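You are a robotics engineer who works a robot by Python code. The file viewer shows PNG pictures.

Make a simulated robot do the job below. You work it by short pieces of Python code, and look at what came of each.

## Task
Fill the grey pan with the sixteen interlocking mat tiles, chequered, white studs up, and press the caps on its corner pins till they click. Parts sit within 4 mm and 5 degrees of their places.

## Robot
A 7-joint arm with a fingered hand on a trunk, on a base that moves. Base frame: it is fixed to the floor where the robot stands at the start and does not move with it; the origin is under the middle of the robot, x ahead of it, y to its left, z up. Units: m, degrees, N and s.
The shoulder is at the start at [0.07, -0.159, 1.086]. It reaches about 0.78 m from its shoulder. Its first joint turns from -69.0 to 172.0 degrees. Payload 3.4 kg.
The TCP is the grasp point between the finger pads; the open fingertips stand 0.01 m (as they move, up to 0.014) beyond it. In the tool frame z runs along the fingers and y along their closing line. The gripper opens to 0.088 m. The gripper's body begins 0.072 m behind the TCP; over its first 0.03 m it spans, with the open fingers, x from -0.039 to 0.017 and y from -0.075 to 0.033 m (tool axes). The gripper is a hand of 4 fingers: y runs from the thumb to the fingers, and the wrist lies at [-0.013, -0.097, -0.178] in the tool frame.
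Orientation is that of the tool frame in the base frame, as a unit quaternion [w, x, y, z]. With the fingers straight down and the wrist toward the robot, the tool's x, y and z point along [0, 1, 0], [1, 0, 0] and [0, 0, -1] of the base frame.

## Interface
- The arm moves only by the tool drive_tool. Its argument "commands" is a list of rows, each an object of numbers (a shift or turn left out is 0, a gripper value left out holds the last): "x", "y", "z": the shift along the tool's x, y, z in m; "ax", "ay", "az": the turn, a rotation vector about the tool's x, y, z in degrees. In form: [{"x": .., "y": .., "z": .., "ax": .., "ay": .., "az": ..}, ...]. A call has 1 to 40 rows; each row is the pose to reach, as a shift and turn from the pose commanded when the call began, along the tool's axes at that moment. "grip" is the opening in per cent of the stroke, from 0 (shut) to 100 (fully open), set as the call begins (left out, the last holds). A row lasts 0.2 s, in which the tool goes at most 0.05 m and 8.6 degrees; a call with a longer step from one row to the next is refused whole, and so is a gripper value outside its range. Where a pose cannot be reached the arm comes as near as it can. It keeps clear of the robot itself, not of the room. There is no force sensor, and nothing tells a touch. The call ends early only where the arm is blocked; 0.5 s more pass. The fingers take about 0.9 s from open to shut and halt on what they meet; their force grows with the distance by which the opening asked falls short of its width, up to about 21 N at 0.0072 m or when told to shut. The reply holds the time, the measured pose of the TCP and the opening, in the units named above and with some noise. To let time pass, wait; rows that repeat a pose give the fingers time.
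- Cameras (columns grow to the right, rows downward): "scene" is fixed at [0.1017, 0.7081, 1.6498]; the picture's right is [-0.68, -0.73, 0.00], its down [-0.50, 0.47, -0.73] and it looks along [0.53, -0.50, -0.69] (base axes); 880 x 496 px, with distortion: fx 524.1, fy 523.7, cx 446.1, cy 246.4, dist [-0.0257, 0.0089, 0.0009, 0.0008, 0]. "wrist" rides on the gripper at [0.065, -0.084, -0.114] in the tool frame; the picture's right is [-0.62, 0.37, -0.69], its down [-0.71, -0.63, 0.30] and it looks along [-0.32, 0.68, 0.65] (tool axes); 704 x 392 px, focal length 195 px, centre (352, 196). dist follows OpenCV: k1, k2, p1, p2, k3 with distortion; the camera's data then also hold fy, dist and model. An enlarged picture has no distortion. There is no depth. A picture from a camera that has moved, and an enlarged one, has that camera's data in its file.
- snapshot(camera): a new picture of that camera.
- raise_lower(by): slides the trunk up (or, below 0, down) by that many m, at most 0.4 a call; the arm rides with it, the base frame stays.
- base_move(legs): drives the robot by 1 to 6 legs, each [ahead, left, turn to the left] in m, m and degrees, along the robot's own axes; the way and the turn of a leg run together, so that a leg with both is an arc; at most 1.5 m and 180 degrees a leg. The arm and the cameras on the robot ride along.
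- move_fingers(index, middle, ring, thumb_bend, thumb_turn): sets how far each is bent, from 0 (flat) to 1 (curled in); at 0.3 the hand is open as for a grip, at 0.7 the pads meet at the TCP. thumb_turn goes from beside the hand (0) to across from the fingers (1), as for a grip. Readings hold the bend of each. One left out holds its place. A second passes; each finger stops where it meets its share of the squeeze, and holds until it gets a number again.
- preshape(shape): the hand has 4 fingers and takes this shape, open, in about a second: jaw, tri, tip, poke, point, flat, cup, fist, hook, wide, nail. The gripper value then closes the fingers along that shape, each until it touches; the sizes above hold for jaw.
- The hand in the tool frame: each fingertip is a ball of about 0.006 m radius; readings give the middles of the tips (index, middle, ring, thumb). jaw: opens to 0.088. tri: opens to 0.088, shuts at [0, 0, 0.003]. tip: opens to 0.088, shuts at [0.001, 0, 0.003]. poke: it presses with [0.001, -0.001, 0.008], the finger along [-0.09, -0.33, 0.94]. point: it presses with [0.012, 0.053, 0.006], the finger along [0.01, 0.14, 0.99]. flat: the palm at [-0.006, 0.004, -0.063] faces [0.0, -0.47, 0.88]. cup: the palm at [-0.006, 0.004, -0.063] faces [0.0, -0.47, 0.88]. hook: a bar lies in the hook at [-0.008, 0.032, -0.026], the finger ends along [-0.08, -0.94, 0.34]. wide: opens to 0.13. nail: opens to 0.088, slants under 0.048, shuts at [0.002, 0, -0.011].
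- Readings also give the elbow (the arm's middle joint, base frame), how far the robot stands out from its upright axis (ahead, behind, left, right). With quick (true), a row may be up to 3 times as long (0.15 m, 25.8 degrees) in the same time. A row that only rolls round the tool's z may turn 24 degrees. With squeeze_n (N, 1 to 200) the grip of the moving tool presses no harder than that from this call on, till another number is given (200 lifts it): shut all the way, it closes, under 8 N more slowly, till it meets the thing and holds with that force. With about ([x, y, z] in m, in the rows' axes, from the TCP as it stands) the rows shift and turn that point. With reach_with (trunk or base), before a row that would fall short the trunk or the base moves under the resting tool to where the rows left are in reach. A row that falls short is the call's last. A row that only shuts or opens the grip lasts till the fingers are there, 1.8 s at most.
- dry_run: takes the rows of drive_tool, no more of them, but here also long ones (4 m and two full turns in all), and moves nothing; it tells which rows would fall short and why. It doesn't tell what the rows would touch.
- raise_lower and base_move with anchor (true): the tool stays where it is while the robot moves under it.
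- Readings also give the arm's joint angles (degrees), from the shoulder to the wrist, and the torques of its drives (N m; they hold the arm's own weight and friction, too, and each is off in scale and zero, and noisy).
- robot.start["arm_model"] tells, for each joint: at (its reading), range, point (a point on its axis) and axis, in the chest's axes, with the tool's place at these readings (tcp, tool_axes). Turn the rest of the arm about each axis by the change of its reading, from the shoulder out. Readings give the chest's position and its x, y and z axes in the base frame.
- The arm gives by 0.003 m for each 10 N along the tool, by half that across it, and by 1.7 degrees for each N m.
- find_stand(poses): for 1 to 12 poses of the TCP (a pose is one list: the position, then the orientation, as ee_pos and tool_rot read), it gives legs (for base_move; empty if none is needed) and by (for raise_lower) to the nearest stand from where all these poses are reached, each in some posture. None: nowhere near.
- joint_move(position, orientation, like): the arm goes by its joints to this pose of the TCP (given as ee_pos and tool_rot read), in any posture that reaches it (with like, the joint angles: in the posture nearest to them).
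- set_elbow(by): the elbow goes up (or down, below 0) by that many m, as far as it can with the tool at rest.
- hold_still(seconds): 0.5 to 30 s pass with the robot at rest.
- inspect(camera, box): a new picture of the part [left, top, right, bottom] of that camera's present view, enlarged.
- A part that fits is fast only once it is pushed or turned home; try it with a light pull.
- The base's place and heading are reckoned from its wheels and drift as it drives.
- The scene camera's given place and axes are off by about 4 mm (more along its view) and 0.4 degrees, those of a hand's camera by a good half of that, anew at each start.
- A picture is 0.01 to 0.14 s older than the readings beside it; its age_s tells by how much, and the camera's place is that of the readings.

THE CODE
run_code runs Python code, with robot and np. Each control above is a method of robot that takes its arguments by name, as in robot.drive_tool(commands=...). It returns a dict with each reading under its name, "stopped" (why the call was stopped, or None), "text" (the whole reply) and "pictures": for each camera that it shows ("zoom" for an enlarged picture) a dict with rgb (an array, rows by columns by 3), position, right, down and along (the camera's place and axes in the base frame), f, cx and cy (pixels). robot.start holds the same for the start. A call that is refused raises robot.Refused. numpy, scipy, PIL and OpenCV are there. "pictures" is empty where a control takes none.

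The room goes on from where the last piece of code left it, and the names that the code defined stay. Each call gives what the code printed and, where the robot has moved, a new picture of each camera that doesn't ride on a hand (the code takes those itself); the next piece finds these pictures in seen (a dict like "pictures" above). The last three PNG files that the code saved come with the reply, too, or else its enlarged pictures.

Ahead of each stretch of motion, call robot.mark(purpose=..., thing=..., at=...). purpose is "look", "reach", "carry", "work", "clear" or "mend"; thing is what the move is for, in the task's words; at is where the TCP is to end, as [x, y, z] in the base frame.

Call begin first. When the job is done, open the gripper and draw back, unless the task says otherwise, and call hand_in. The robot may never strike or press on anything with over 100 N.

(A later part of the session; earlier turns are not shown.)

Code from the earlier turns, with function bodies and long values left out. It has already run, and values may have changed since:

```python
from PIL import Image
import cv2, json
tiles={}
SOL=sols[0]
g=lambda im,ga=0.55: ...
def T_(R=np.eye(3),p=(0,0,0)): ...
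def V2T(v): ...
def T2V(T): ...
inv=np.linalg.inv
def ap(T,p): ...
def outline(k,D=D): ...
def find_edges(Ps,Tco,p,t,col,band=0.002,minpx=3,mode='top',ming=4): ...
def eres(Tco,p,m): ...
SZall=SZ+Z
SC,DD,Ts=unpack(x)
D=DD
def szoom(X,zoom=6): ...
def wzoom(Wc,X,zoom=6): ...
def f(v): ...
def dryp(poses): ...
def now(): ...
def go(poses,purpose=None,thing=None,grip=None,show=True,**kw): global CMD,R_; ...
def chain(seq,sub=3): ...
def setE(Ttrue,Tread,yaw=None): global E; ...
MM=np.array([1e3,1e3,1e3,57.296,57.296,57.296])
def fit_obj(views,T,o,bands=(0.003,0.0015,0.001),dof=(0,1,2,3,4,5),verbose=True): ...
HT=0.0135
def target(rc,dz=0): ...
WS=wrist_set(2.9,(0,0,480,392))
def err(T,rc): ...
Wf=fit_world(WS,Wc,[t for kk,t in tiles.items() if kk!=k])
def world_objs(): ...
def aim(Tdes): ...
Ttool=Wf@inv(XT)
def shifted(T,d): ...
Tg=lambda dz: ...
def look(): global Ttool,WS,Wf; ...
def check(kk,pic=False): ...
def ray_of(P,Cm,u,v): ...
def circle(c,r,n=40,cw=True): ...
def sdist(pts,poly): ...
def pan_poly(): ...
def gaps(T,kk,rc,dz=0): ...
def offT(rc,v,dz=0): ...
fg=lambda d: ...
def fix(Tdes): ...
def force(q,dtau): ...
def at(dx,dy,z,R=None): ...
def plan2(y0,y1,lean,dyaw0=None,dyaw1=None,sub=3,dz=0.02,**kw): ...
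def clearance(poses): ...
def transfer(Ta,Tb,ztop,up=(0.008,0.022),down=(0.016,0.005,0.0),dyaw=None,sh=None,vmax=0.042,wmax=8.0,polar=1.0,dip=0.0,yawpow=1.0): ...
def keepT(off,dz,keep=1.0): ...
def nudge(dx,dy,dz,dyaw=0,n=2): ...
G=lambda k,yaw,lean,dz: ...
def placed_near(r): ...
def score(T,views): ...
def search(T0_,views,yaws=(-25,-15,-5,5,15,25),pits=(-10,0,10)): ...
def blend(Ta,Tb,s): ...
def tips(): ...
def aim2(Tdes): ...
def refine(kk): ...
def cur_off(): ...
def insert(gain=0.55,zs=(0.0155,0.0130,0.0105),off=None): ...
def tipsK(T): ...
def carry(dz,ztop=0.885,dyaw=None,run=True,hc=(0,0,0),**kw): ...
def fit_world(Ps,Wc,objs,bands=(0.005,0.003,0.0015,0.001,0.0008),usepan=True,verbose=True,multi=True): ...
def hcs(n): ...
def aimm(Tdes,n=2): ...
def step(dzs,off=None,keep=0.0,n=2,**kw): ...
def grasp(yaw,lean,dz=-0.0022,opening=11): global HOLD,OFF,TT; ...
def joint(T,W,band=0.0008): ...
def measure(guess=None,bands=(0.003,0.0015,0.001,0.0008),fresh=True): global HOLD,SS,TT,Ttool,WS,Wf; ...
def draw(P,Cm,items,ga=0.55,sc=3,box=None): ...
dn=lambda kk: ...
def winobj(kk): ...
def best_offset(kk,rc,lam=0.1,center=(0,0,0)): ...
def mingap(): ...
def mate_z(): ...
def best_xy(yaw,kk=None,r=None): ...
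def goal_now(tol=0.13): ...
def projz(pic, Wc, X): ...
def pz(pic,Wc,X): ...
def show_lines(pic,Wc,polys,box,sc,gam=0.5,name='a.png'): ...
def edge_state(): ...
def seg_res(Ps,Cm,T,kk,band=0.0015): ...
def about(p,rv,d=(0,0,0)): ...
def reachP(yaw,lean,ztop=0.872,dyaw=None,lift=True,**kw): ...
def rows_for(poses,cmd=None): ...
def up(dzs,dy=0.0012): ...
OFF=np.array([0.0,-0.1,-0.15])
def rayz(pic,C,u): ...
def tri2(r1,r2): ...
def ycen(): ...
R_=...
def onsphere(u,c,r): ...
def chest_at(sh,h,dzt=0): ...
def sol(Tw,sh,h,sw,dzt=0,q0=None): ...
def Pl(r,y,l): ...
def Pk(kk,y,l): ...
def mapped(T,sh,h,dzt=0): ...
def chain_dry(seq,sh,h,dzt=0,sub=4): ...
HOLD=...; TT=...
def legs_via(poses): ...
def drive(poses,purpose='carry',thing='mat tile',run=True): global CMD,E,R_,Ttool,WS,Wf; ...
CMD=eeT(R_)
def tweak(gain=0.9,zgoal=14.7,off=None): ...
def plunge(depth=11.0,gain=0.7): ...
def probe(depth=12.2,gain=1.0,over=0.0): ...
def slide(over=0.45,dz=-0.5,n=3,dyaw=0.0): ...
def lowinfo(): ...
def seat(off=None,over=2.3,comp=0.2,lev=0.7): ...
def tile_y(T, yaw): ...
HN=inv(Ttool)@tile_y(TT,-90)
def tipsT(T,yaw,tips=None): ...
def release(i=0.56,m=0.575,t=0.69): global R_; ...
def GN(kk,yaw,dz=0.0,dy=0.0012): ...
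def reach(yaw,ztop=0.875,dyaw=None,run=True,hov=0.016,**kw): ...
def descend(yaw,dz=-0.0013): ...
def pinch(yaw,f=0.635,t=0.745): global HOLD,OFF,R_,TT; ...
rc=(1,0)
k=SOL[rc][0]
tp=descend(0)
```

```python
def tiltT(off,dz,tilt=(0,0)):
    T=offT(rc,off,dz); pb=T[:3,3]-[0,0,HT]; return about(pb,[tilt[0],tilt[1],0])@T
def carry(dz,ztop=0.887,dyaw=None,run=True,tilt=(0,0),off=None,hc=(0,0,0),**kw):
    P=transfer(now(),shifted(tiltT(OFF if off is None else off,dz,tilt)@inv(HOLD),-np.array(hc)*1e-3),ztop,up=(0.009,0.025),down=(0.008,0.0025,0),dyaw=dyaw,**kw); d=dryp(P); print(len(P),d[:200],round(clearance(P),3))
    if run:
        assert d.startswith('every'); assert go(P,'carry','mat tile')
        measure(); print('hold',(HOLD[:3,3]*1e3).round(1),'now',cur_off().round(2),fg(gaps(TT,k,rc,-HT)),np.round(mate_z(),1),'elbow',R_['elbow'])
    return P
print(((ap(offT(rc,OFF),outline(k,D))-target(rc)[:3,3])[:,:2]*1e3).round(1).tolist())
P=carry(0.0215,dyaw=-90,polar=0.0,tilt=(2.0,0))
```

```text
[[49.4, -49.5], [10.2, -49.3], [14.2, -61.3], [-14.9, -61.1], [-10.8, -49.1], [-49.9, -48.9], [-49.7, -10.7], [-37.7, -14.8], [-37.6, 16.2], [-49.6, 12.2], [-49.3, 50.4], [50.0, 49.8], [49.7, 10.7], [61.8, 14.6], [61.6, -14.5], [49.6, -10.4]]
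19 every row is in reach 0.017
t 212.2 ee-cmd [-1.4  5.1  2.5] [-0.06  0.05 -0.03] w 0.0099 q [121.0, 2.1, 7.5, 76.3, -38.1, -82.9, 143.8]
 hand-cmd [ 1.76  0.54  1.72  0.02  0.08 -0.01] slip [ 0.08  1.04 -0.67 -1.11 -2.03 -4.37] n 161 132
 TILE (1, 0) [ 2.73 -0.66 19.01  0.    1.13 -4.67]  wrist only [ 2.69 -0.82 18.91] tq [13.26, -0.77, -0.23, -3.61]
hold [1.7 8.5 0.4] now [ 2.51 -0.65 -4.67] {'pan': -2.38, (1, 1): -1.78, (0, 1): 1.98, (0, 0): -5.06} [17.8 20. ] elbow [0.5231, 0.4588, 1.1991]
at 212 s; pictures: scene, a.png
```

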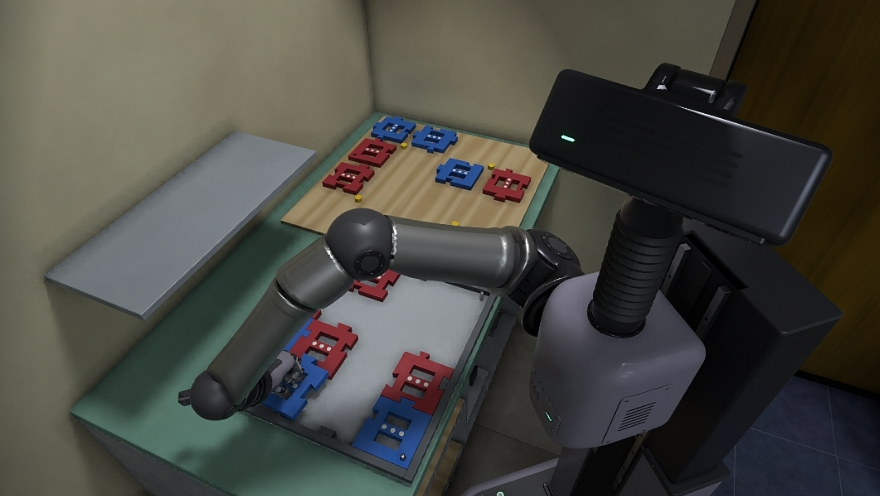

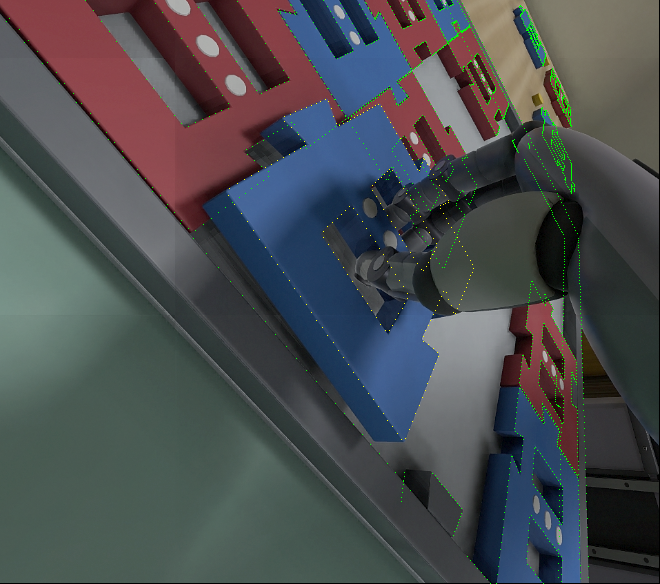

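```python
def place_to(off,dz,tilt=(0,0),n=1):
    Tf=aimm(tiltT(off,dz,tilt),n); T0=now(); v=T2V(inv(T0)@Tf); m=max(1,int(np.ceil(np.degrees(np.linalg.norm(v[3:]))/3.5)))
    P=[shifted(T0@V2T(v*s_),[0,0,0.001]) for s_ in np.arange(1,m+1)/m]+[Tf]
    go(P,'carry','mat tile',show=False); measure(); print('  now',cur_off().round(2),fg(gaps(TT,k,rc,-HT)),'mate z',np.round(mate_z(),1))
place_to((0.0,0.55,-0.34),0.0175,(2.0,0)); lowinfo()
```

```text
hand-cmd [ 1.4   1.36  2.01 -0.28  0.25 -0.02] slip [-0.05 -0.03  0.03 -0.06 -0.02 -0.03] n 157 119
 TILE (1, 0) [-0.23 -0.77 17.39  1.73 -0.16 -0.33]  wrist only [-0.31 -1.   17.22] tq [12.69, 0.02, -0.09, -4.02]
  now [-0.2  -0.44 -0.33] {'pan': 0.95, (1, 1): -0.62, (0, 1): 1.05, (0, 0): -0.31} mate z [15.5 19. ]
   near (1, 1) [ 49. -50.] [ 12. -50.] z 16.0..15.9 gap -0.53
   near (1, 1) [ 14. -62.] [-15. -62.] z 15.6..15.5 gap -0.62
   near (1, 1) [-12. -50.] [-49. -50.] z 15.9..15.8 gap -0.67
   near (1, 1) [ 49. -50.] [ 49. -50.] z 16.0..16.0 gap -0.45
   near (0, 0) [ 61. -15.] [ 50. -11.] z 17.1..17.2 gap -0.31
at 213 s; pictures: scene, a.png
```

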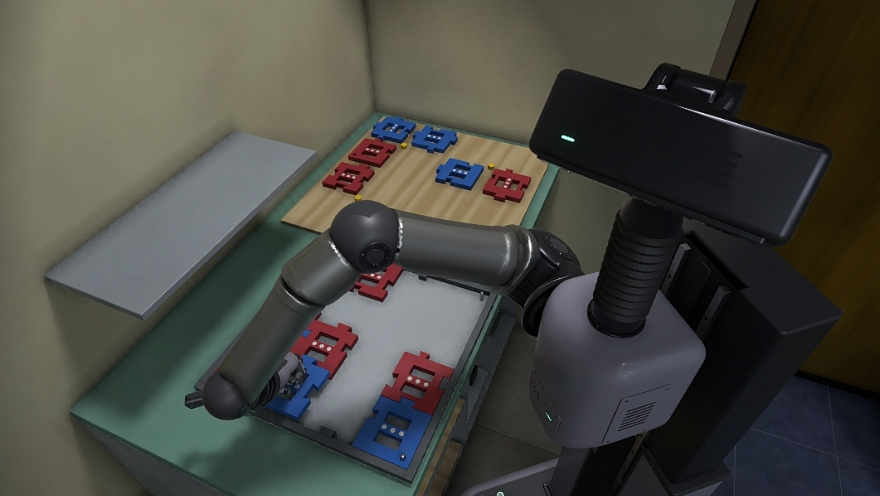

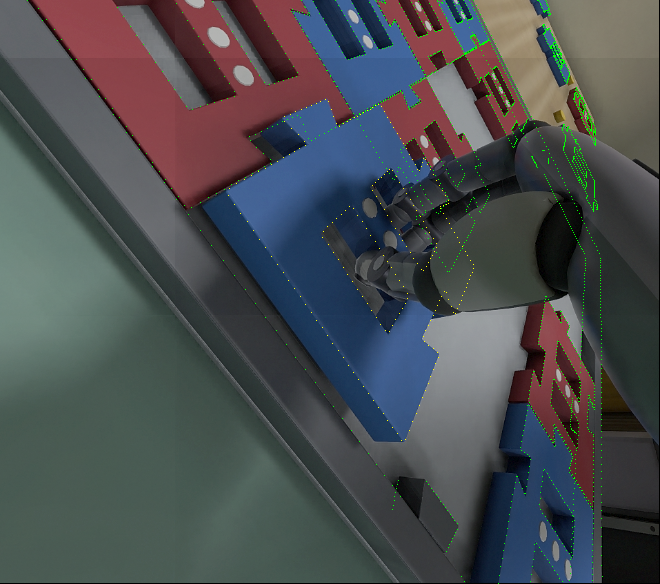

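```python
def mv(*ds,yaw=0.0,purpose='carry'):
    n=len(ds); go([about(TT[:3,3],[0,0,yaw*(1 if n<3 else min(1,(i+1)/(n-1)))],d)@now() for i,d in enumerate(ds)],purpose,'mat tile',show=False); measure(); print('  now',cur_off().round(2),fg(gaps(TT,k,rc,-HT)),'mate z',np.round(mate_z(),1)); lowinfo()
mv((0.1,1.25,-1.0),(0.1,1.25,-4.2))
```

```text
hand-cmd [ 0.73  1.2   1.76 -0.2   0.13  0.05] slip [-0.02  0.02 -0.    0.08 -0.14  0.42] n 155 124
 TILE (1, 0) [-0.79  0.56 13.46  1.64 -0.12  0.01]  wrist only [-0.83  0.34 13.3 ] tq [12.97, -0.7, -0.32, -3.47]
  now [-0.77  0.86  0.01] {'pan': -0.08, (1, 1): -0.04, (0, 1): 1.79, (0, 0): -0.4} mate z [11.7 15. ]
   near pan [-50.  51.] [49. 51.] z 14.8..15.0 gap -0.08
   near (1, 1) [-15. -61.] [-12. -50.] z 11.7..12.0 gap -0.03
   near (0, 0) [51. 12.] [61. 15.] z 13.9..14.0 gap -0.40
at 214 s; pictures: scene, a.png
```

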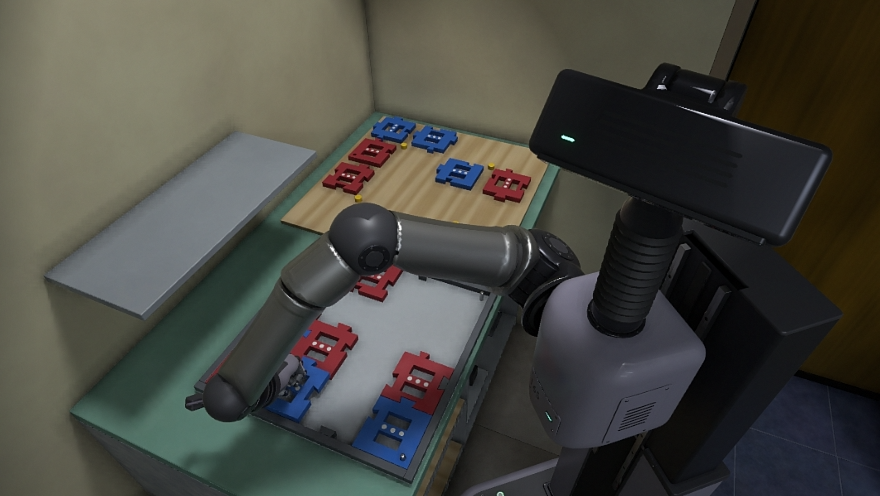

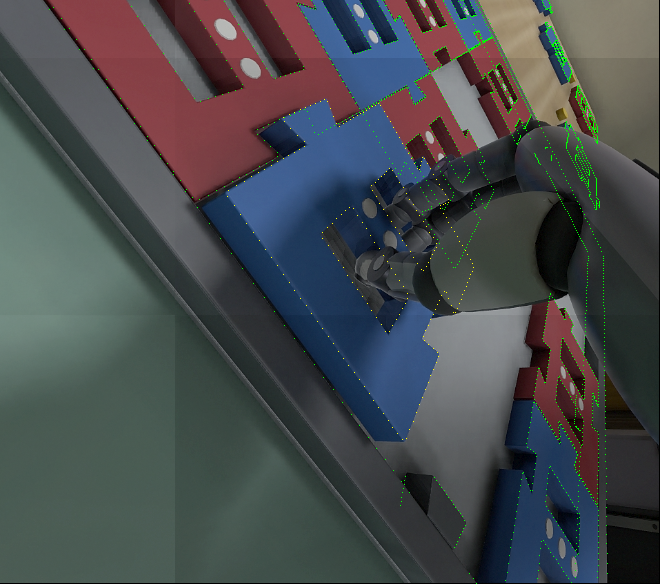

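```python
mv((0.7,-1.0,-0.1),(0.7,-1.2,-1.5),(0.7,-1.2,-4.0),yaw=-0.1)
```

```text
hand-cmd [ 1.74  0.89  0.59 -0.22  0.12 -0.03] slip [-0.03  0.01 -0.03 -1.    0.13 -0.45] n 152 126
 TILE (1, 0) [ 0.92  0.01 10.49  1.75  0.9  -0.44]  wrist only [ 0.91 -0.16 10.39] tq [12.77, -0.08, -0.55, -4.12]
  now [ 0.75  0.34 -0.44] {'pan': 0.08, (1, 1): 0.2, (0, 1): 0.41, (0, 0): 0.15} mate z [ 8.2 12.8]
   near pan [-49.  50.] [-40.  50.] z 12.8..12.6 gap 0.08
at 215 s; pictures: scene, a.png
```

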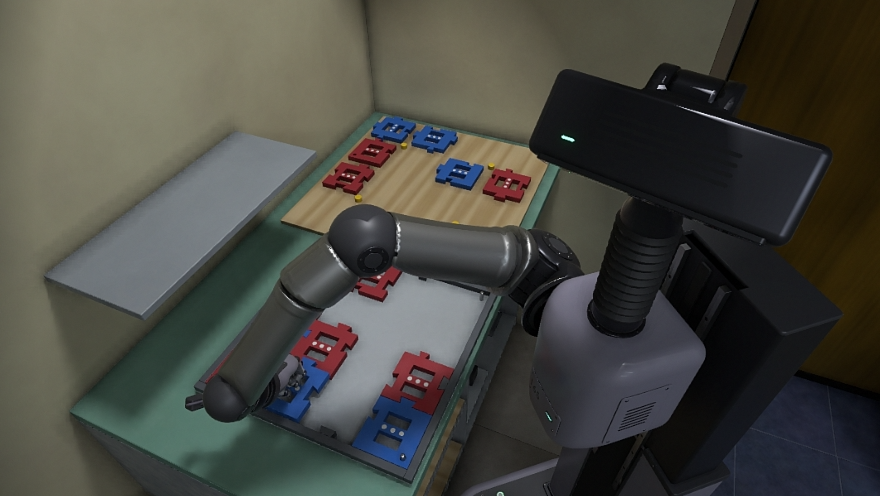

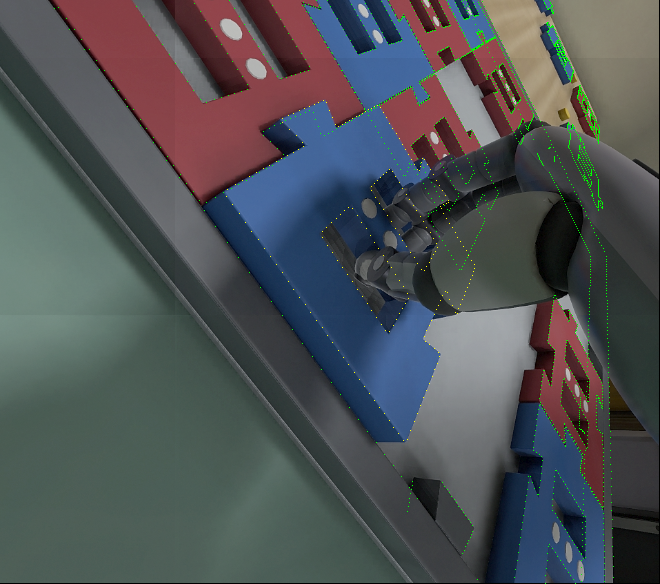

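```python
seat(off=(-0.1,0.1,-0.1))
```

```text
hand-cmd [ 1.15  0.61 -0.97 -0.06  0.07  0.27] slip [ 0.52  0.11  0.43  0.11 -0.82  0.11] n 161 124
 TILE (1, 0) [-0.15  0.04 -0.34 -0.16  0.21 -0.31]  wrist only [-0.26  0.   -0.4 ] tq [12.08, 0.24, 0.46, -3.02]
 seated [-0.19  0.01 -0.31] {'pan': 0.59, (1, 1): -0.35, (0, 1): 1.04, (0, 0): 0.04} z [-0.7 -0. ] tips [[3.6, 11.0, 4.2], [-12.1, 8.5, 3.5], [-0.2, -13.4, 4.9]] [0.56, 0.58, 0.96, 0.72, 1.0]
at 217 s; pictures: scene, a.png
```

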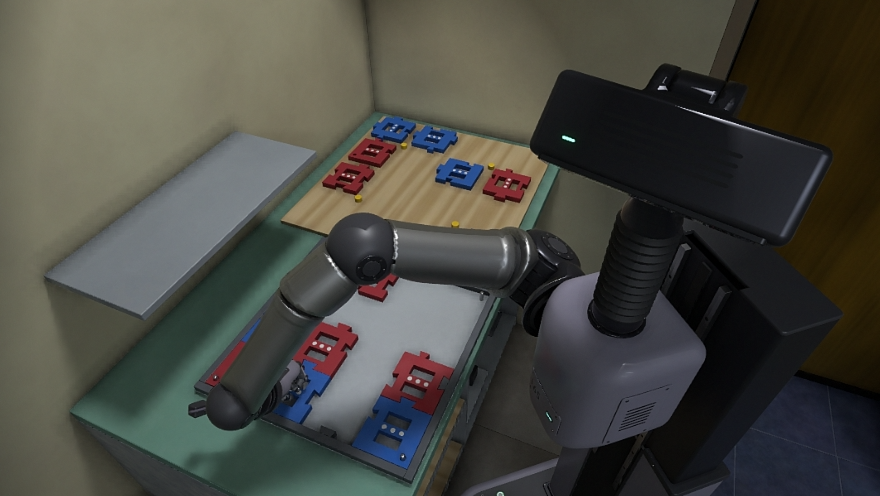

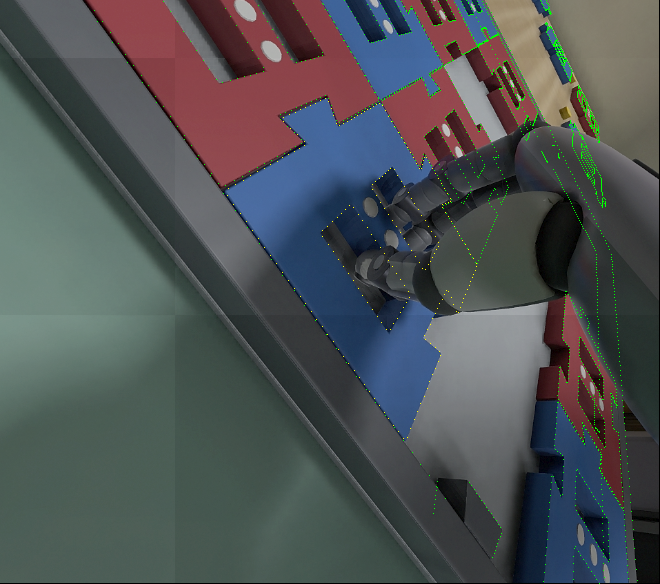

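```python
HS=inv(Ttool)@tile_y(TT,-90); print((T2V(HS)*MM).round(2))
def open_numbers(yaw,gapf=13.3,gapt=15.3):
    # finger numbers that just clear the bar, from the fingers' unloaded paths
    fi=lambda b:[5.6,21.5-(b-0.56)*125,3.9]; fm=lambda b:[-9.2,20.0-(b-0.575)*125,3.5]; ft=lambda b:[1.0,-8.4+(b-0.69)*120,2.1]
    tp=tipsT(TT,yaw,[fi(0.56),fm(0.575),ft(0.69)])
    return float(0.56-(gapf-tp[0][1])/125),float(0.575-(gapf-tp[1][1])/125),float(0.69-(gapt+tp[2][1])/120)
on=open_numbers(-90); print(on); release(*on); print(tipsT(TT,-90))
prc=rc; rc=(2,0); k=SOL[rc][0]; print(k,SOL[rc],tiles[k]['e'],tiles[k]['col'])
def GN(kk,yaw,dz=0.0):
    T=tile_y(tiles[kk]['T'],yaw); tp=ap(inv(HN),np.array(R_['fingertips'])[[0,1,3]]); dy=-((min(tp[0,1],tp[1,1])+tp[2,1])/2+0.0003)
    return T@T_(p=[0,float(np.clip(dy,-0.002,0.003)),-dz])@inv(HN)
print((ap(inv(tile_y(tiles[k]['T'],0))@GN(k,0),np.array(R_['fingertips'])[[0,1,3]])*1e3).round(1))
P=reach(0,dyaw=90,polar=0.8,run=False,hov=0.018); print(np.array([T[:3,3] for T in P[::2]]).round(3).tolist())
```

```text
[ 1.7   8.99  0.05  7.03  2.8  11.54]
(0.5488000000000001, 0.575, 0.7)
released [0.54, 0.57, 0.96, 0.73, 1.0] [[5.3, 20.8, 5.1], [-10.5, 17.9, 6.2], [2.6, -5.7, 3.2]]
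[[5.7, 11.4, 3.9], [-10.4, 11.8, 4.3], [-2.2, -14.1, 4.9]]
(3, 2) ((3, 2), 1) [('S', 1, 'n'), ('T', -1, 'n'), ('S', 0, 'w'), ('T', 0, 'w')] R
[[  5.4  13.1   3.9]
 [-10.6  12.3   3.8]
 [ -0.6 -12.9   5.9]]
30 every row is in reach 0.032
[[0.829, 0.254, 0.84], [0.829, 0.253, 0.856], [0.864, 0.217, 0.865], [0.913, 0.153, 0.872], [0.952, 0.082, 0.874], [0.979, 0.006, 0.875], [0.992, -0.074, 0.875], [0.99, -0.154, 0.875], [0.97, -0.233, 0.875], [0.934, -0.305, 0.875], [0.882, -0.367, 0.875], [0.818, -0.416, 0.874], [0.745, -0.451, 0.872], [0.675, -0.47, 0.869], [0.657, -0.472, 0.864]]
at 218 s; pictures: scene
```

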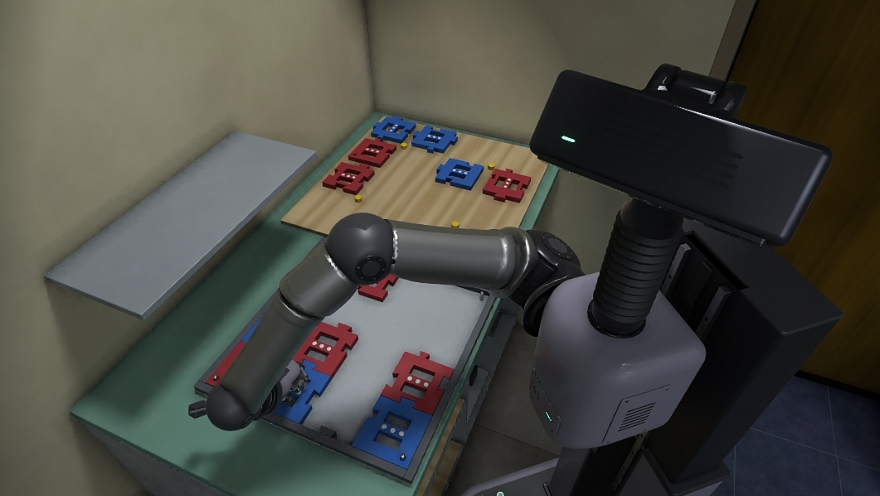

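```python
release(0.55,0.56,0.685); look(); T=fit_obj([(WS,Wf)],tiles[(0,0)]['T'],tiles[(0,0)],dof=(0,1,5),verbose=False); print(err(T,prc),tipsT(T,-90),R_['grip_width'])
```

```text
released [0.55, 0.57, 0.96, 0.63, 0.99] [[4.0, 23.1, 3.5], [-10.5, 17.9, 6.2], [4.4, -13.0, 2.1]]
 cam n 1902 inl 1701 med 0.28
 hand-cmd [ 1.06  3.23 -0.56  0.24  0.3   0.02] table [ 1.72 -2.86  0.86] read-cmd [-2.17  9.13 -0.36  0.31  0.21 -0.17]
[-0.13  0.01 -0.34 -0.16  0.21 -0.17] [[5.5, 16.3, 2.1], [-9.9, 14.4, 4.6], [-1.5, -19.1, 4.8]] 0.0204
at 220 s; pictures: scene, 1701_zoom.png, 1702_zoom.png, 1703_zoom.png
```

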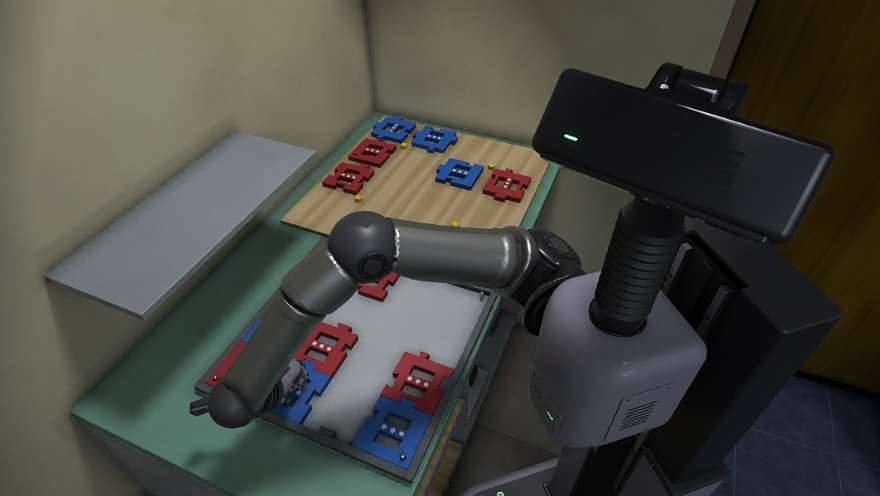

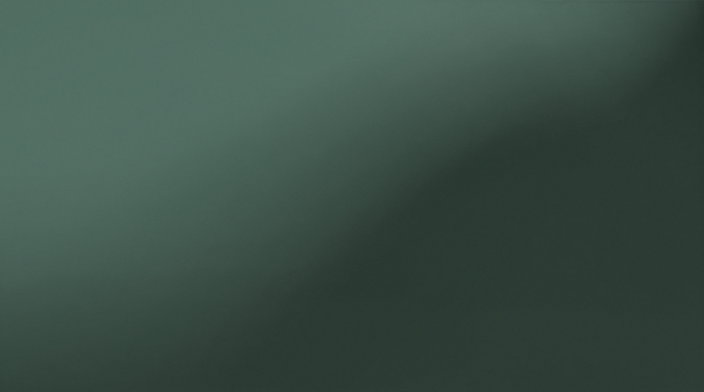

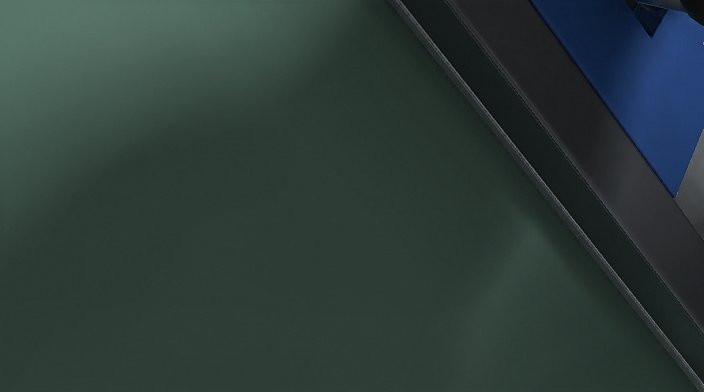

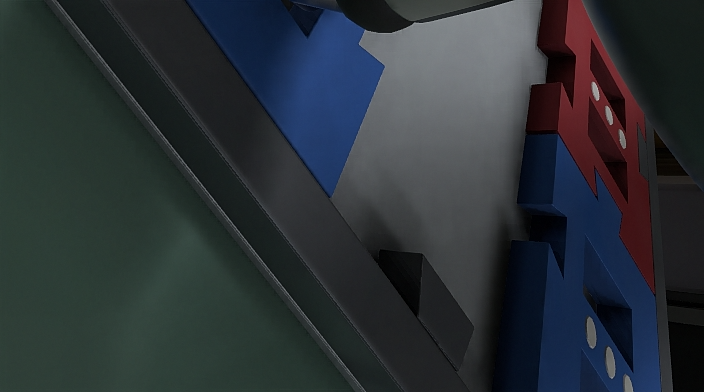

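```python
t_=tiles[(3,2)]; t_.pop('rc',None); t_['T']=T_(p=[0.664,-0.47,0.846])
t_['T']=fit_obj([(SZall[:18],SC)],t_['T'],t_,bands=(0.005,0.003,0.0015,0.001),dof=(0,1,5)); print(t_['T'][:3,3],T2V(t_['T'])[5])
r=robot.snapshot(camera='wrist'); print(r['text'])
w=wzoom(Wf,ap(Ttool,[0,0.008,0]),6); Image.fromarray(cv2.resize(g(w['rgb'],0.4),None,fx=1.8,fy=1.8,interpolation=cv2.INTER_CUBIC)).save('b.png')
s=szoom(Ttool[:3,3],6); Image.fromarray(g(s['rgb'],0.5)).save('a.png')
```

```text
obj n [254] med 0.11 inl 245 sd [0.01 0.02 0.02]
[ 0.6641 -0.4701  0.846 ] -0.00020286877692756507
taken
at 220 s; pictures: b.png, a.png
```

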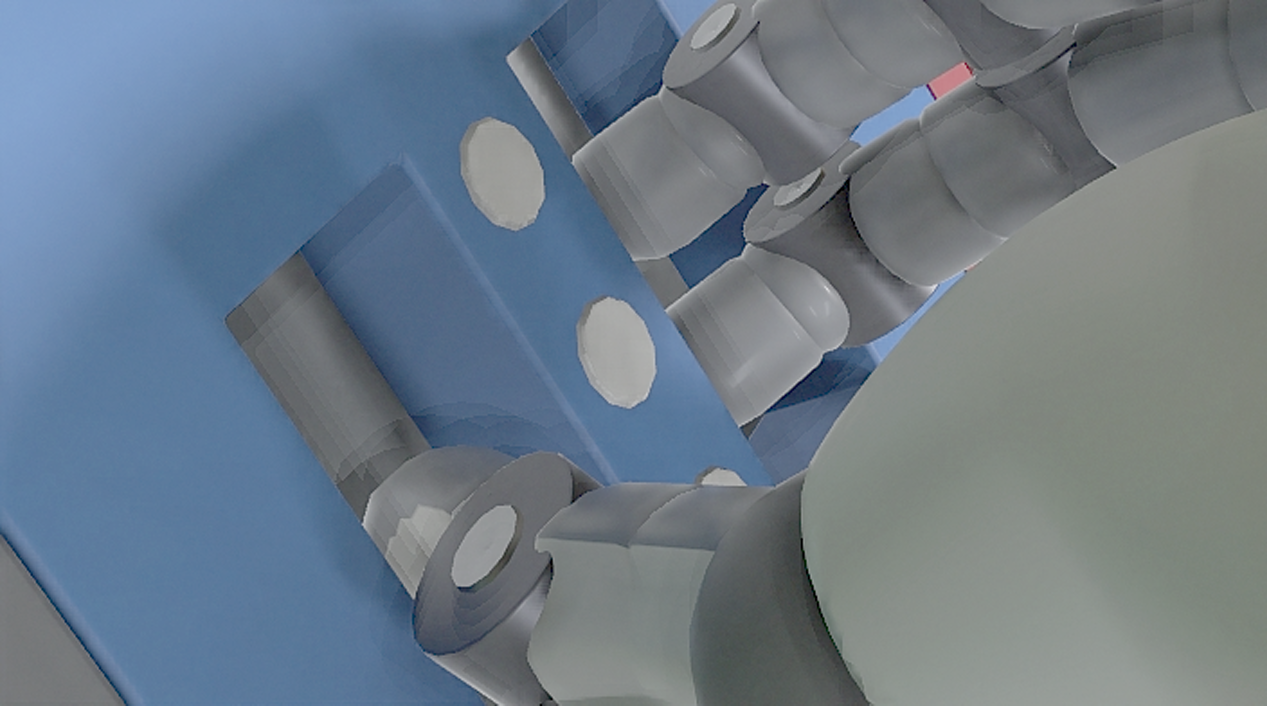

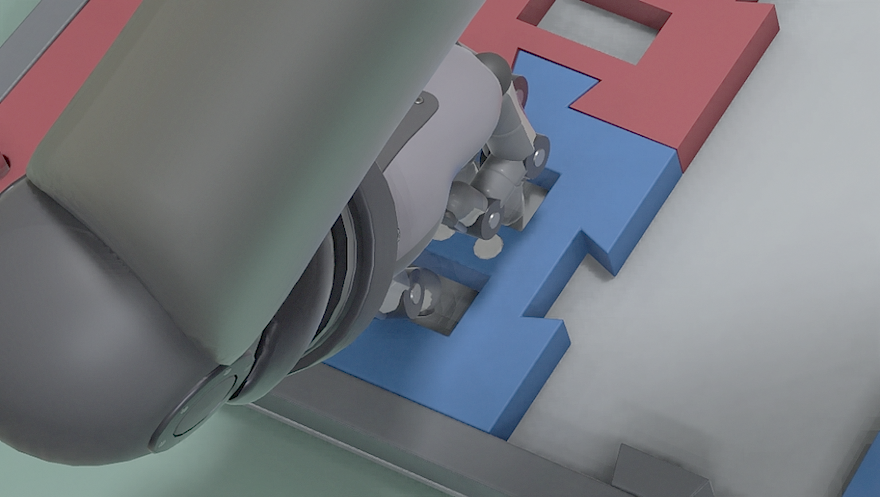

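```python
FT0=np.array([[5.5,21.7,3.9],[-9.2,20.3,3.5],[1.0,-8.8,2.1]])*1e-3
def GN(kk,yaw,dz=0.0,tips=None):
    T=tile_y(tiles[kk]['T'],yaw); tp=ap(inv(HN),np.array(R_['fingertips'])[[0,1,3]] if tips is None else tips); dy=-((min(tp[0,1],tp[1,1])+tp[2,1])/2+0.0003)
    return T@T_(p=[0,float(np.clip(dy,-0.002,0.003)),-dz])@inv(HN)
def reach(yaw,ztop=0.877,dyaw=None,run=True,hov=0.018,dy=0.0012,**kw):
    u=up([0.004,0.012],dy); P=u+transfer(u[-1],GN(k,yaw,hov,FT0),ztop,up=(0.008,),down=(0.005,0.0015,0),dyaw=dyaw,**kw)
    d=dryp(P); print(len(P),d[:200],round(clearance(P),3))
    if run:
        assert d.startswith('every'); assert go(P,'reach','mat tile'); placed_near(prc); look(); print('tips',tipsT(tiles[k]['T'],yaw),R_['bend'],'elbow',R_['elbow'])
        Image.fromarray(g(wzoom(Wf,Ttool[:3,3],4)['rgb'],0.5)).save('a.png')
    return P
P=reach(0,dyaw=90,polar=0.35,dy=0.0)
```

```text
26 every row is in reach 0.088
t 225.8 ee-cmd [-7.4 -0.9  2.7] [-0.03  0.11 -0.1 ] w 0.0273 q [96.6, 95.6, -83.0, 56.4, -54.7, 97.4, 58.0]
placed (1, 0) [0.05 0.62 0.03] n 245 med 0.4
placed (1, 1) [-0.42  0.79 -0.38] n 252 med 0.07
placed (0, 0) [-0.07  0.18 -0.65] n 235 med 0.35
 cam n 335 inl 316 med 0.14
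 hand-cmd [-1.87  0.29  2.94 -0.06  0.06 -0.01] table [ 1.01 -2.05 -2.65] read-cmd [-6.74 -1.27  4.05 -0.04  0.19 -0.17]
tips [[2.6, 17.0, -13.6], [-10.4, 16.4, -14.2], [0.3, -25.2, -4.0]] [0.55, 0.56, 0.96, 0.67, 0.95] elbow [0.6313, 0.0638, 1.0743]
at 226 s; pictures: scene, a.png
```

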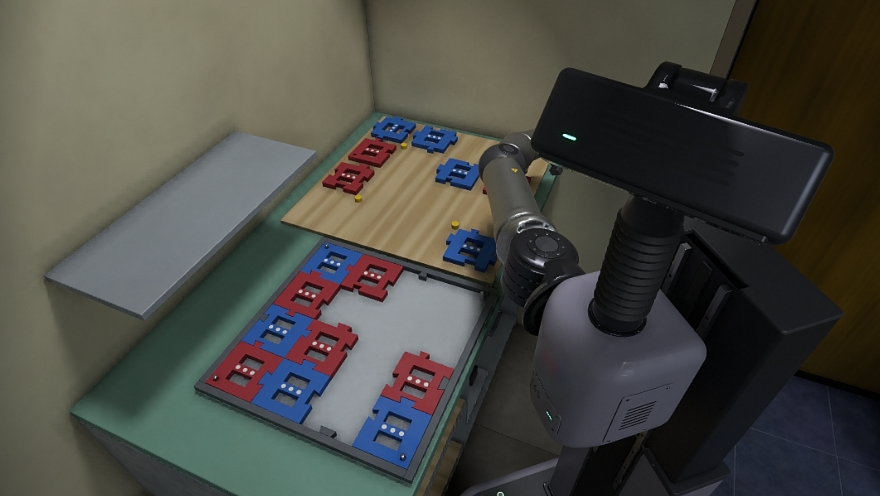

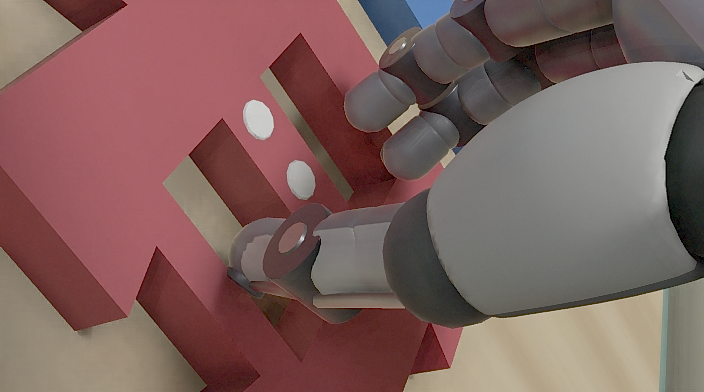

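```python
print(R_['fingertips'])
for kk,t in tiles.items():
    if t.get('rc') in ((1,0),(0,0),(1,1),(0,1)):
        S=[szoom(t['T'][:3,3],6)]; T=fit_obj([(S,SC)],t['T'],t,bands=(0.002,0.001,0.0006),dof=(0,1,3,4,5),verbose=False); r=eres(inv(SC)@T,t['p'],find_edges(S,inv(SC)@T,t['p'],t['t'],t['col'],0.0006)); print(t['rc'],err(T,t['rc']),np.median(np.abs(r)).round(2))
Image.fromarray(g(szoom(target((0,0))[:3,3]+[-0.05,-0.02,0],5)['rgb'],0.7)).save('b.png')
robot.mark(purpose='reach',thing='mat tile',at=[float(v) for v in CMD[:3,3]])
R_=robot.move_fingers(index=0.56,middle=0.575,thumb_bend=0.69,thumb_turn=1.0); print(R_['bend'],R_['fingertips']); look(); 
T=fit_obj([(WS,Wf)],tiles[k]['T'],tiles[k],dof=(0,1,5),verbose=False); print('tile moved',(T2V(inv(tiles[k]['T'])@T)*MM).round(1),tipsT(T,0))
Image.fromarray(g(wzoom(Wf,Ttool[:3,3],4)['rgb'],0.5)).save('a.png')
```

```text
[[0.004, 0.0231, 0.0035], [-0.0088, 0.0209, 0.0038], [-0.0206, -0.0062, -0.0479], [0.0077, -0.02, 0.0059]]
(1, 0) [-0.07  0.54 -0.    0.38  0.14  0.04] 0.21
(1, 1) [-0.41  0.77  0.    0.04 -0.05 -0.35] 0.06
(0, 1) [-0.44  0.25 -0.    0.1   0.13 -0.37] 0.2
(0, 0) [-0.06  0.13 -0.    0.36  0.07 -0.44] 0.23
[0.56, 0.57, 0.96, 0.7, 1.0] [[0.005, 0.0221, 0.0029], [-0.0087, 0.02, 0.0028], [-0.0206, -0.0062, -0.0479], [-0.0041, -0.0072, 0.0014]]
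 cam n 351 inl 337 med 0.13
 hand-cmd [-1.16 -0.55  1.35 -0.02  0.04  0.15] table [-0.17 -1.33 -1.29] read-cmd [-5.81 -1.5   1.11  0.01  0.23 -0.1 ]
tile moved [-0.  -0.   0.   0.   0.  -0.1] [[4.2, 14.6, -15.2], [-9.6, 14.2, -16.4], [-8.6, -13.2, -13.0]]
at 228 s; pictures: scene, b.png, a.png
```

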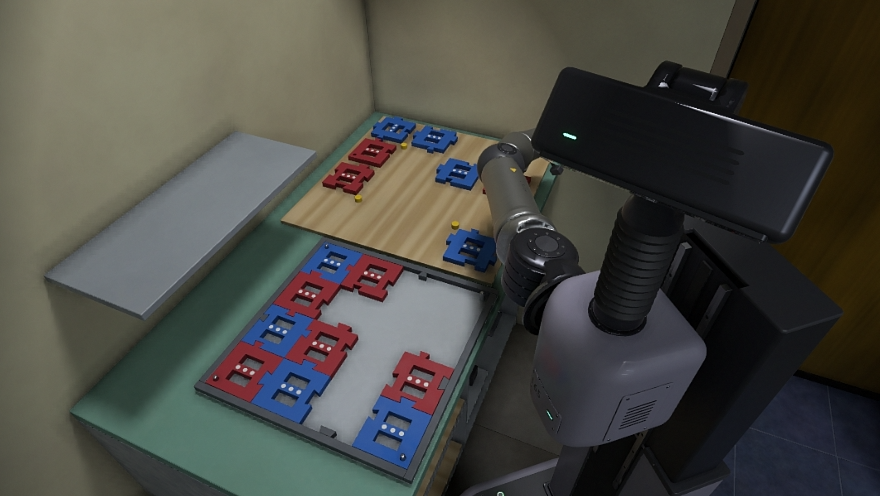

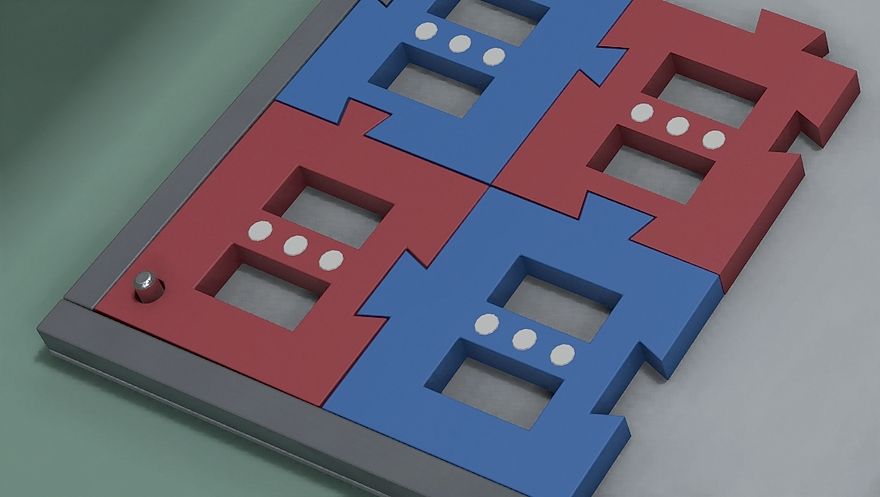

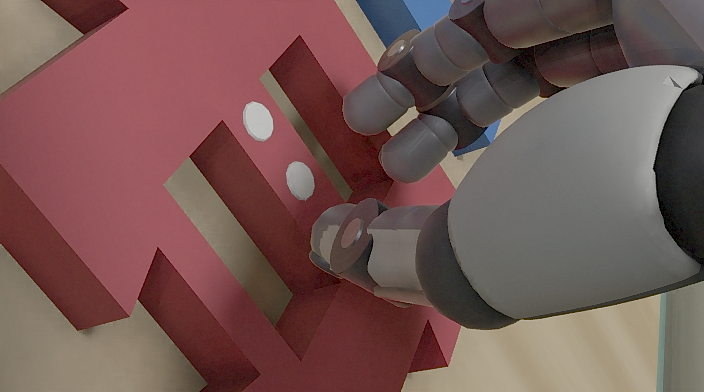

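```python
HN=V2T(np.array([-1.0,8.5,-0.3,8.8,4.3,3.0])/MM)
print((ap(inv(tile_y(tiles[k]['T'],0))@GN(k,0,-0.0016),np.array(R_['fingertips'])[[0,1,3]])*1e3).round(1))
def pinch(yaw,f=0.635,t=0.745):
    global R_,TT,HOLD,OFF
    T=tiles[k]['T']; robot.mark(purpose='reach',thing='mat tile',at=[float(v) for v in CMD[:3,3]])
    R_=robot.move_fingers(index=f,middle=f,thumb_bend=t,thumb_turn=1.0)
    tiles[k]['held']=True; look(); TT=fit_obj([(WS,Wf)],T,tiles[k],bands=(0.005,0.003,0.0015,0.001),verbose=False); HOLD=inv(Ttool)@TT
    print('held',(T2V(inv(Ttool)@tile_y(TT,yaw))*MM).round(1),'tips',tipsT(TT,yaw),'moved',(T2V(inv(T)@TT)*MM).round(1),R_['bend'],R_['grip_width'])
    OFF=best_offset(k,rc); print('aim',OFF.round(2),fg(gaps(offT(rc,OFF),k,rc)))
    Image.fromarray(g(wzoom(Wf,TT[:3,3],4)['rgb'],0.5)).save('a.png')
tp=descend(0,dz=-0.002)
if min(t_[2] for t_ in tp)>0.5: pinch(0)
```

```text
[[  6.5  14.8   3.2]
 [ -7.2  13.3   2.3]
 [ -4.1 -13.9   5.4]]
 cam n 337 inl 319 med 0.13
 hand-cmd [-1.19 -1.11  1.07 -0.12 -0.09 -0.  ] table [-0.88 -1.33 -1.13] read-cmd [-6.82 -1.94  2.17 -0.14  0.05 -0.3 ]
tile moved [-0.  -0.   0.   0.   0.  -0.1]
touch [-0.7 -1.2 -4.1] tips [[6.6, 14.1, 3.4], [-7.1, 12.7, 2.5], [-3.2, -14.3, 5.3]] [0.56, 0.57, 0.96, 0.66, 1.0]
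 cam n 174 inl 169 med 0.09
 hand-cmd [-1.7   1.24  0.56 -0.28 -0.13 -0.19] table [ 1.39 -1.66 -0.23] read-cmd [-8.4  -0.73  0.12 -0.15 -0.11 -0.26]
held [-0.   7.6 -1.1  9.   4.5  3.7] tips [[6.0, 10.9, 4.5], [-9.2, 9.8, 3.5], [-1.3, -12.6, 6.4]] moved [ 1.7  0.7 -0.4  0.  -0.  -0.3] [0.57, 0.58, 0.96, 0.73, 1.0] 0.0099
aim [-0.01  0.32  0.07] {'pan': 0.42, (1, 0): 0.43, (1, 1): 0.56, (3, 0): 0.5, (3, 1): 1.32}
at 230 s; pictures: scene, a.png
```

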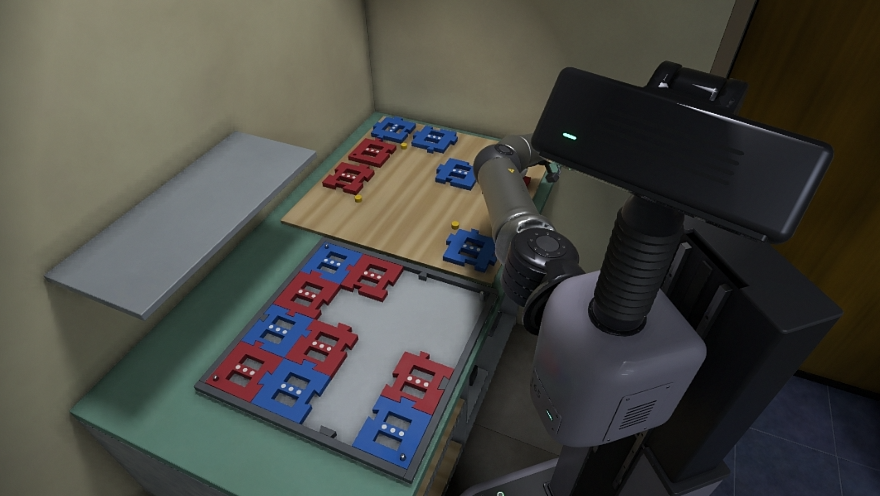

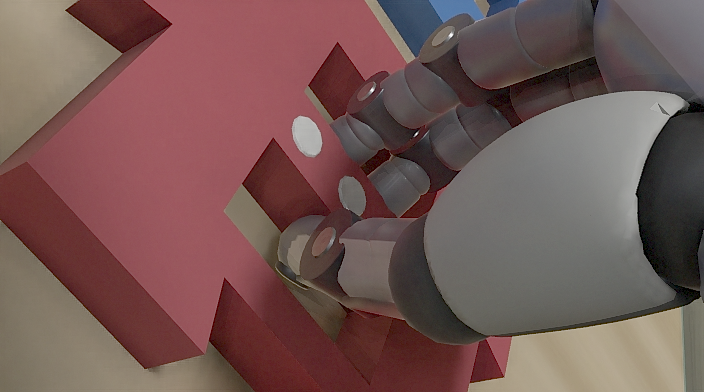

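```python
P=carry(0.021,dyaw=-90,polar=0.5)
```

```text
26 every row is in reach 0.102
t 236.8 ee-cmd [-1.6  4.4  2.4] [ 0.1   0.06 -0.34] w 0.0104 q [130.9, -13.5, 5.0, 95.9, -21.4, -73.9, 150.1]
 hand-cmd [ 0.85 -0.09  1.89  0.08  0.06 -0.23] slip [-1.64 -0.13 -1.82 -1.03 -3.54 -0.81] n 171 121
 TILE (2, 0) [ 0.58  1.8  17.23 -3.45  1.   -0.51]  wrist only [ 0.68  1.91 17.33] tq [12.08, 0.87, -1.34, -2.91]
hold [0.1 5.7 0.5] now [ 0.39  1.15 -0.51] {'pan': -0.51, (1, 0): -0.02, (1, 1): 0.73, (3, 0): -0.75, (3, 1): 2.55} [13.4 21.1] elbow [0.4449, 0.4669, 1.2374]
at 237 s; pictures: scene, a.png
```

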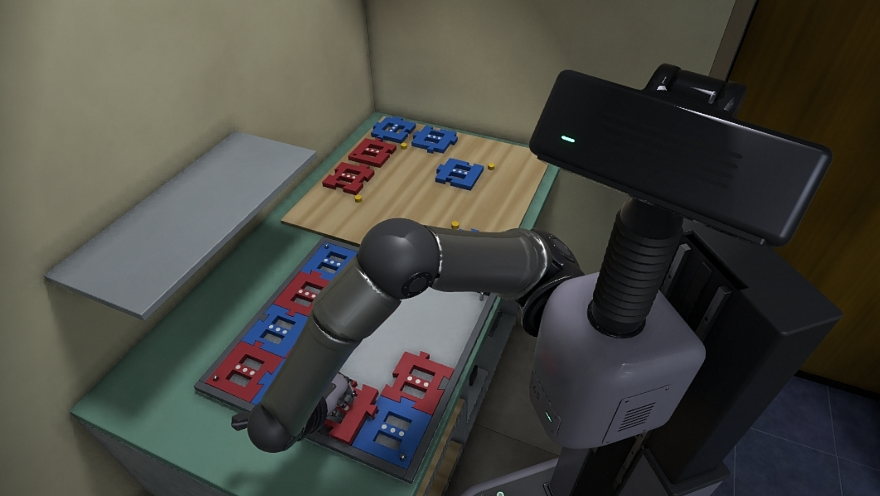

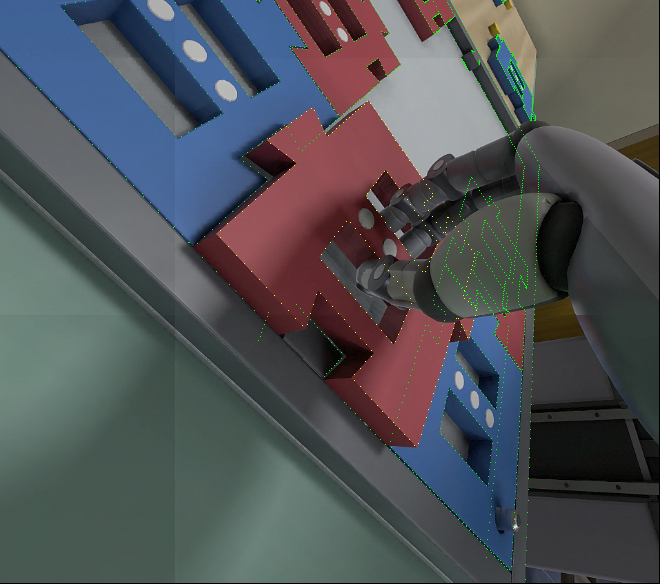

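```python
lowinfo()
def mvr(piv,rv,*ds):
    p=target(rc)[:3,3]+np.array([piv[0],piv[1],0])*1e-3; n=len(ds)
    go([about(p,np.array(rv)*(1 if n<3 else min(1,(i+1)/(n-1))),d)@now() for i,d in enumerate(ds)],'carry','mat tile',show=False); measure(); print('  now',cur_off().round(2),fg(gaps(TT,k,rc,-HT)),'mate z',np.round(mate_z(),1)); lowinfo()
mvr((0,0),(1.6,-0.8,0.55),(-0.4,-1.0,-0.9),(-0.4,-1.0,-1.3))
```

```text
near pan [-49.  51.] [-11.  51.] z 15.1..14.5 gap -0.51
   near pan [-14.  39.] [14. 38.] z 15.2..14.8 gap -0.31
   near pan [12. 50.] [21. 50.] z 14.1..13.9 gap 0.06
   near (1, 0) [50. 50.] [50. 32.] z 13.4..14.5 gap -0.02
   near (3, 0) [-61.  -3.] [-51.  -6.] z 18.6..18.6 gap -0.75
 hand-cmd [ 1.65 -0.39  1.5  -0.16 -0.14 -0.18] slip [-0.   -0.    0.   -0.   -0.01 -0.01] n 170 116
 TILE (2, 0) [ 0.72  0.73 16.3  -2.11  0.37 -0.03]  wrist only [ 0.83  0.85 16.41] tq [11.85, 1.76, -1.11, -2.89]
  now [ 0.65  0.34 -0.03] {'pan': 0.15, (1, 0): 0.07, (1, 1): 0.0, (3, 0): 0.34, (3, 1): 1.65} mate z [14.2 18.5]
   near pan [-11.  50.] [-11.  50.] z 14.6..14.6 gap 0.15
   near (1, 0) [50. 50.] [50. 13.] z 14.2..15.5 gap 0.07
   near (1, 0) [62. 15.] [ 62. -14.] z 15.4..16.4 gap 0.08
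   near (1, 0) [ 50. -11.] [ 50. -28.] z 16.4..17.0 gap 0.13
   near (1, 1) [ 50. -49.] [ 50. -49.] z 17.8..17.8 gap 0.00
   near (1, 1) [ 50. -49.] [ 50. -49.] z 17.8..17.8 gap 0.00
at 237 s; pictures: scene, a.png
```

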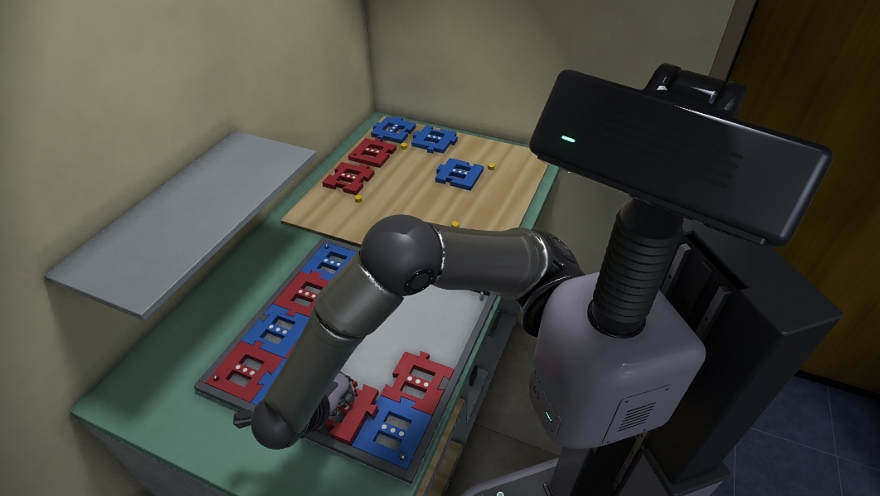

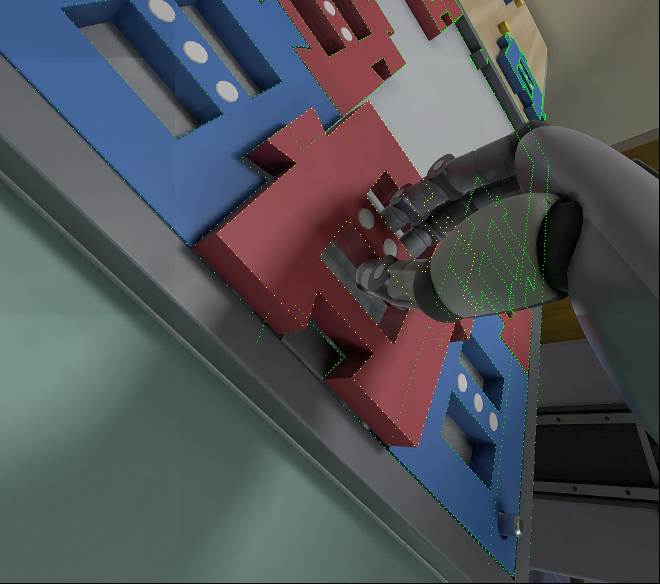

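```python
mv((-0.6,0,-0.3),(-0.6,0,-2.5),(-0.6,0,-5.8))
```

```text
hand-cmd [ 1.1  -0.54  0.41 -0.2  -0.13 -0.19] slip [-0.38 -0.15  0.42  0.84 -4.21 -0.02] n 164 115
 TILE (2, 0) [-0.52  1.38 12.01 -6.36 -0.48 -0.01]  wrist only [-0.43  1.5  12.11] tq [10.21, 1.0, -1.5, -3.14]
  now [-0.43  0.19 -0.01] {'pan': 0.21, (1, 0): -0.1, (1, 1): 1.06, (3, 0): 0.4, (3, 1): 1.15} mate z [ 6.2 18. ]
   near (1, 0) [ 61. -15.] [ 51. -11.] z 14.2..13.8 gap -0.10
at 238 s; pictures: scene, a.png
```

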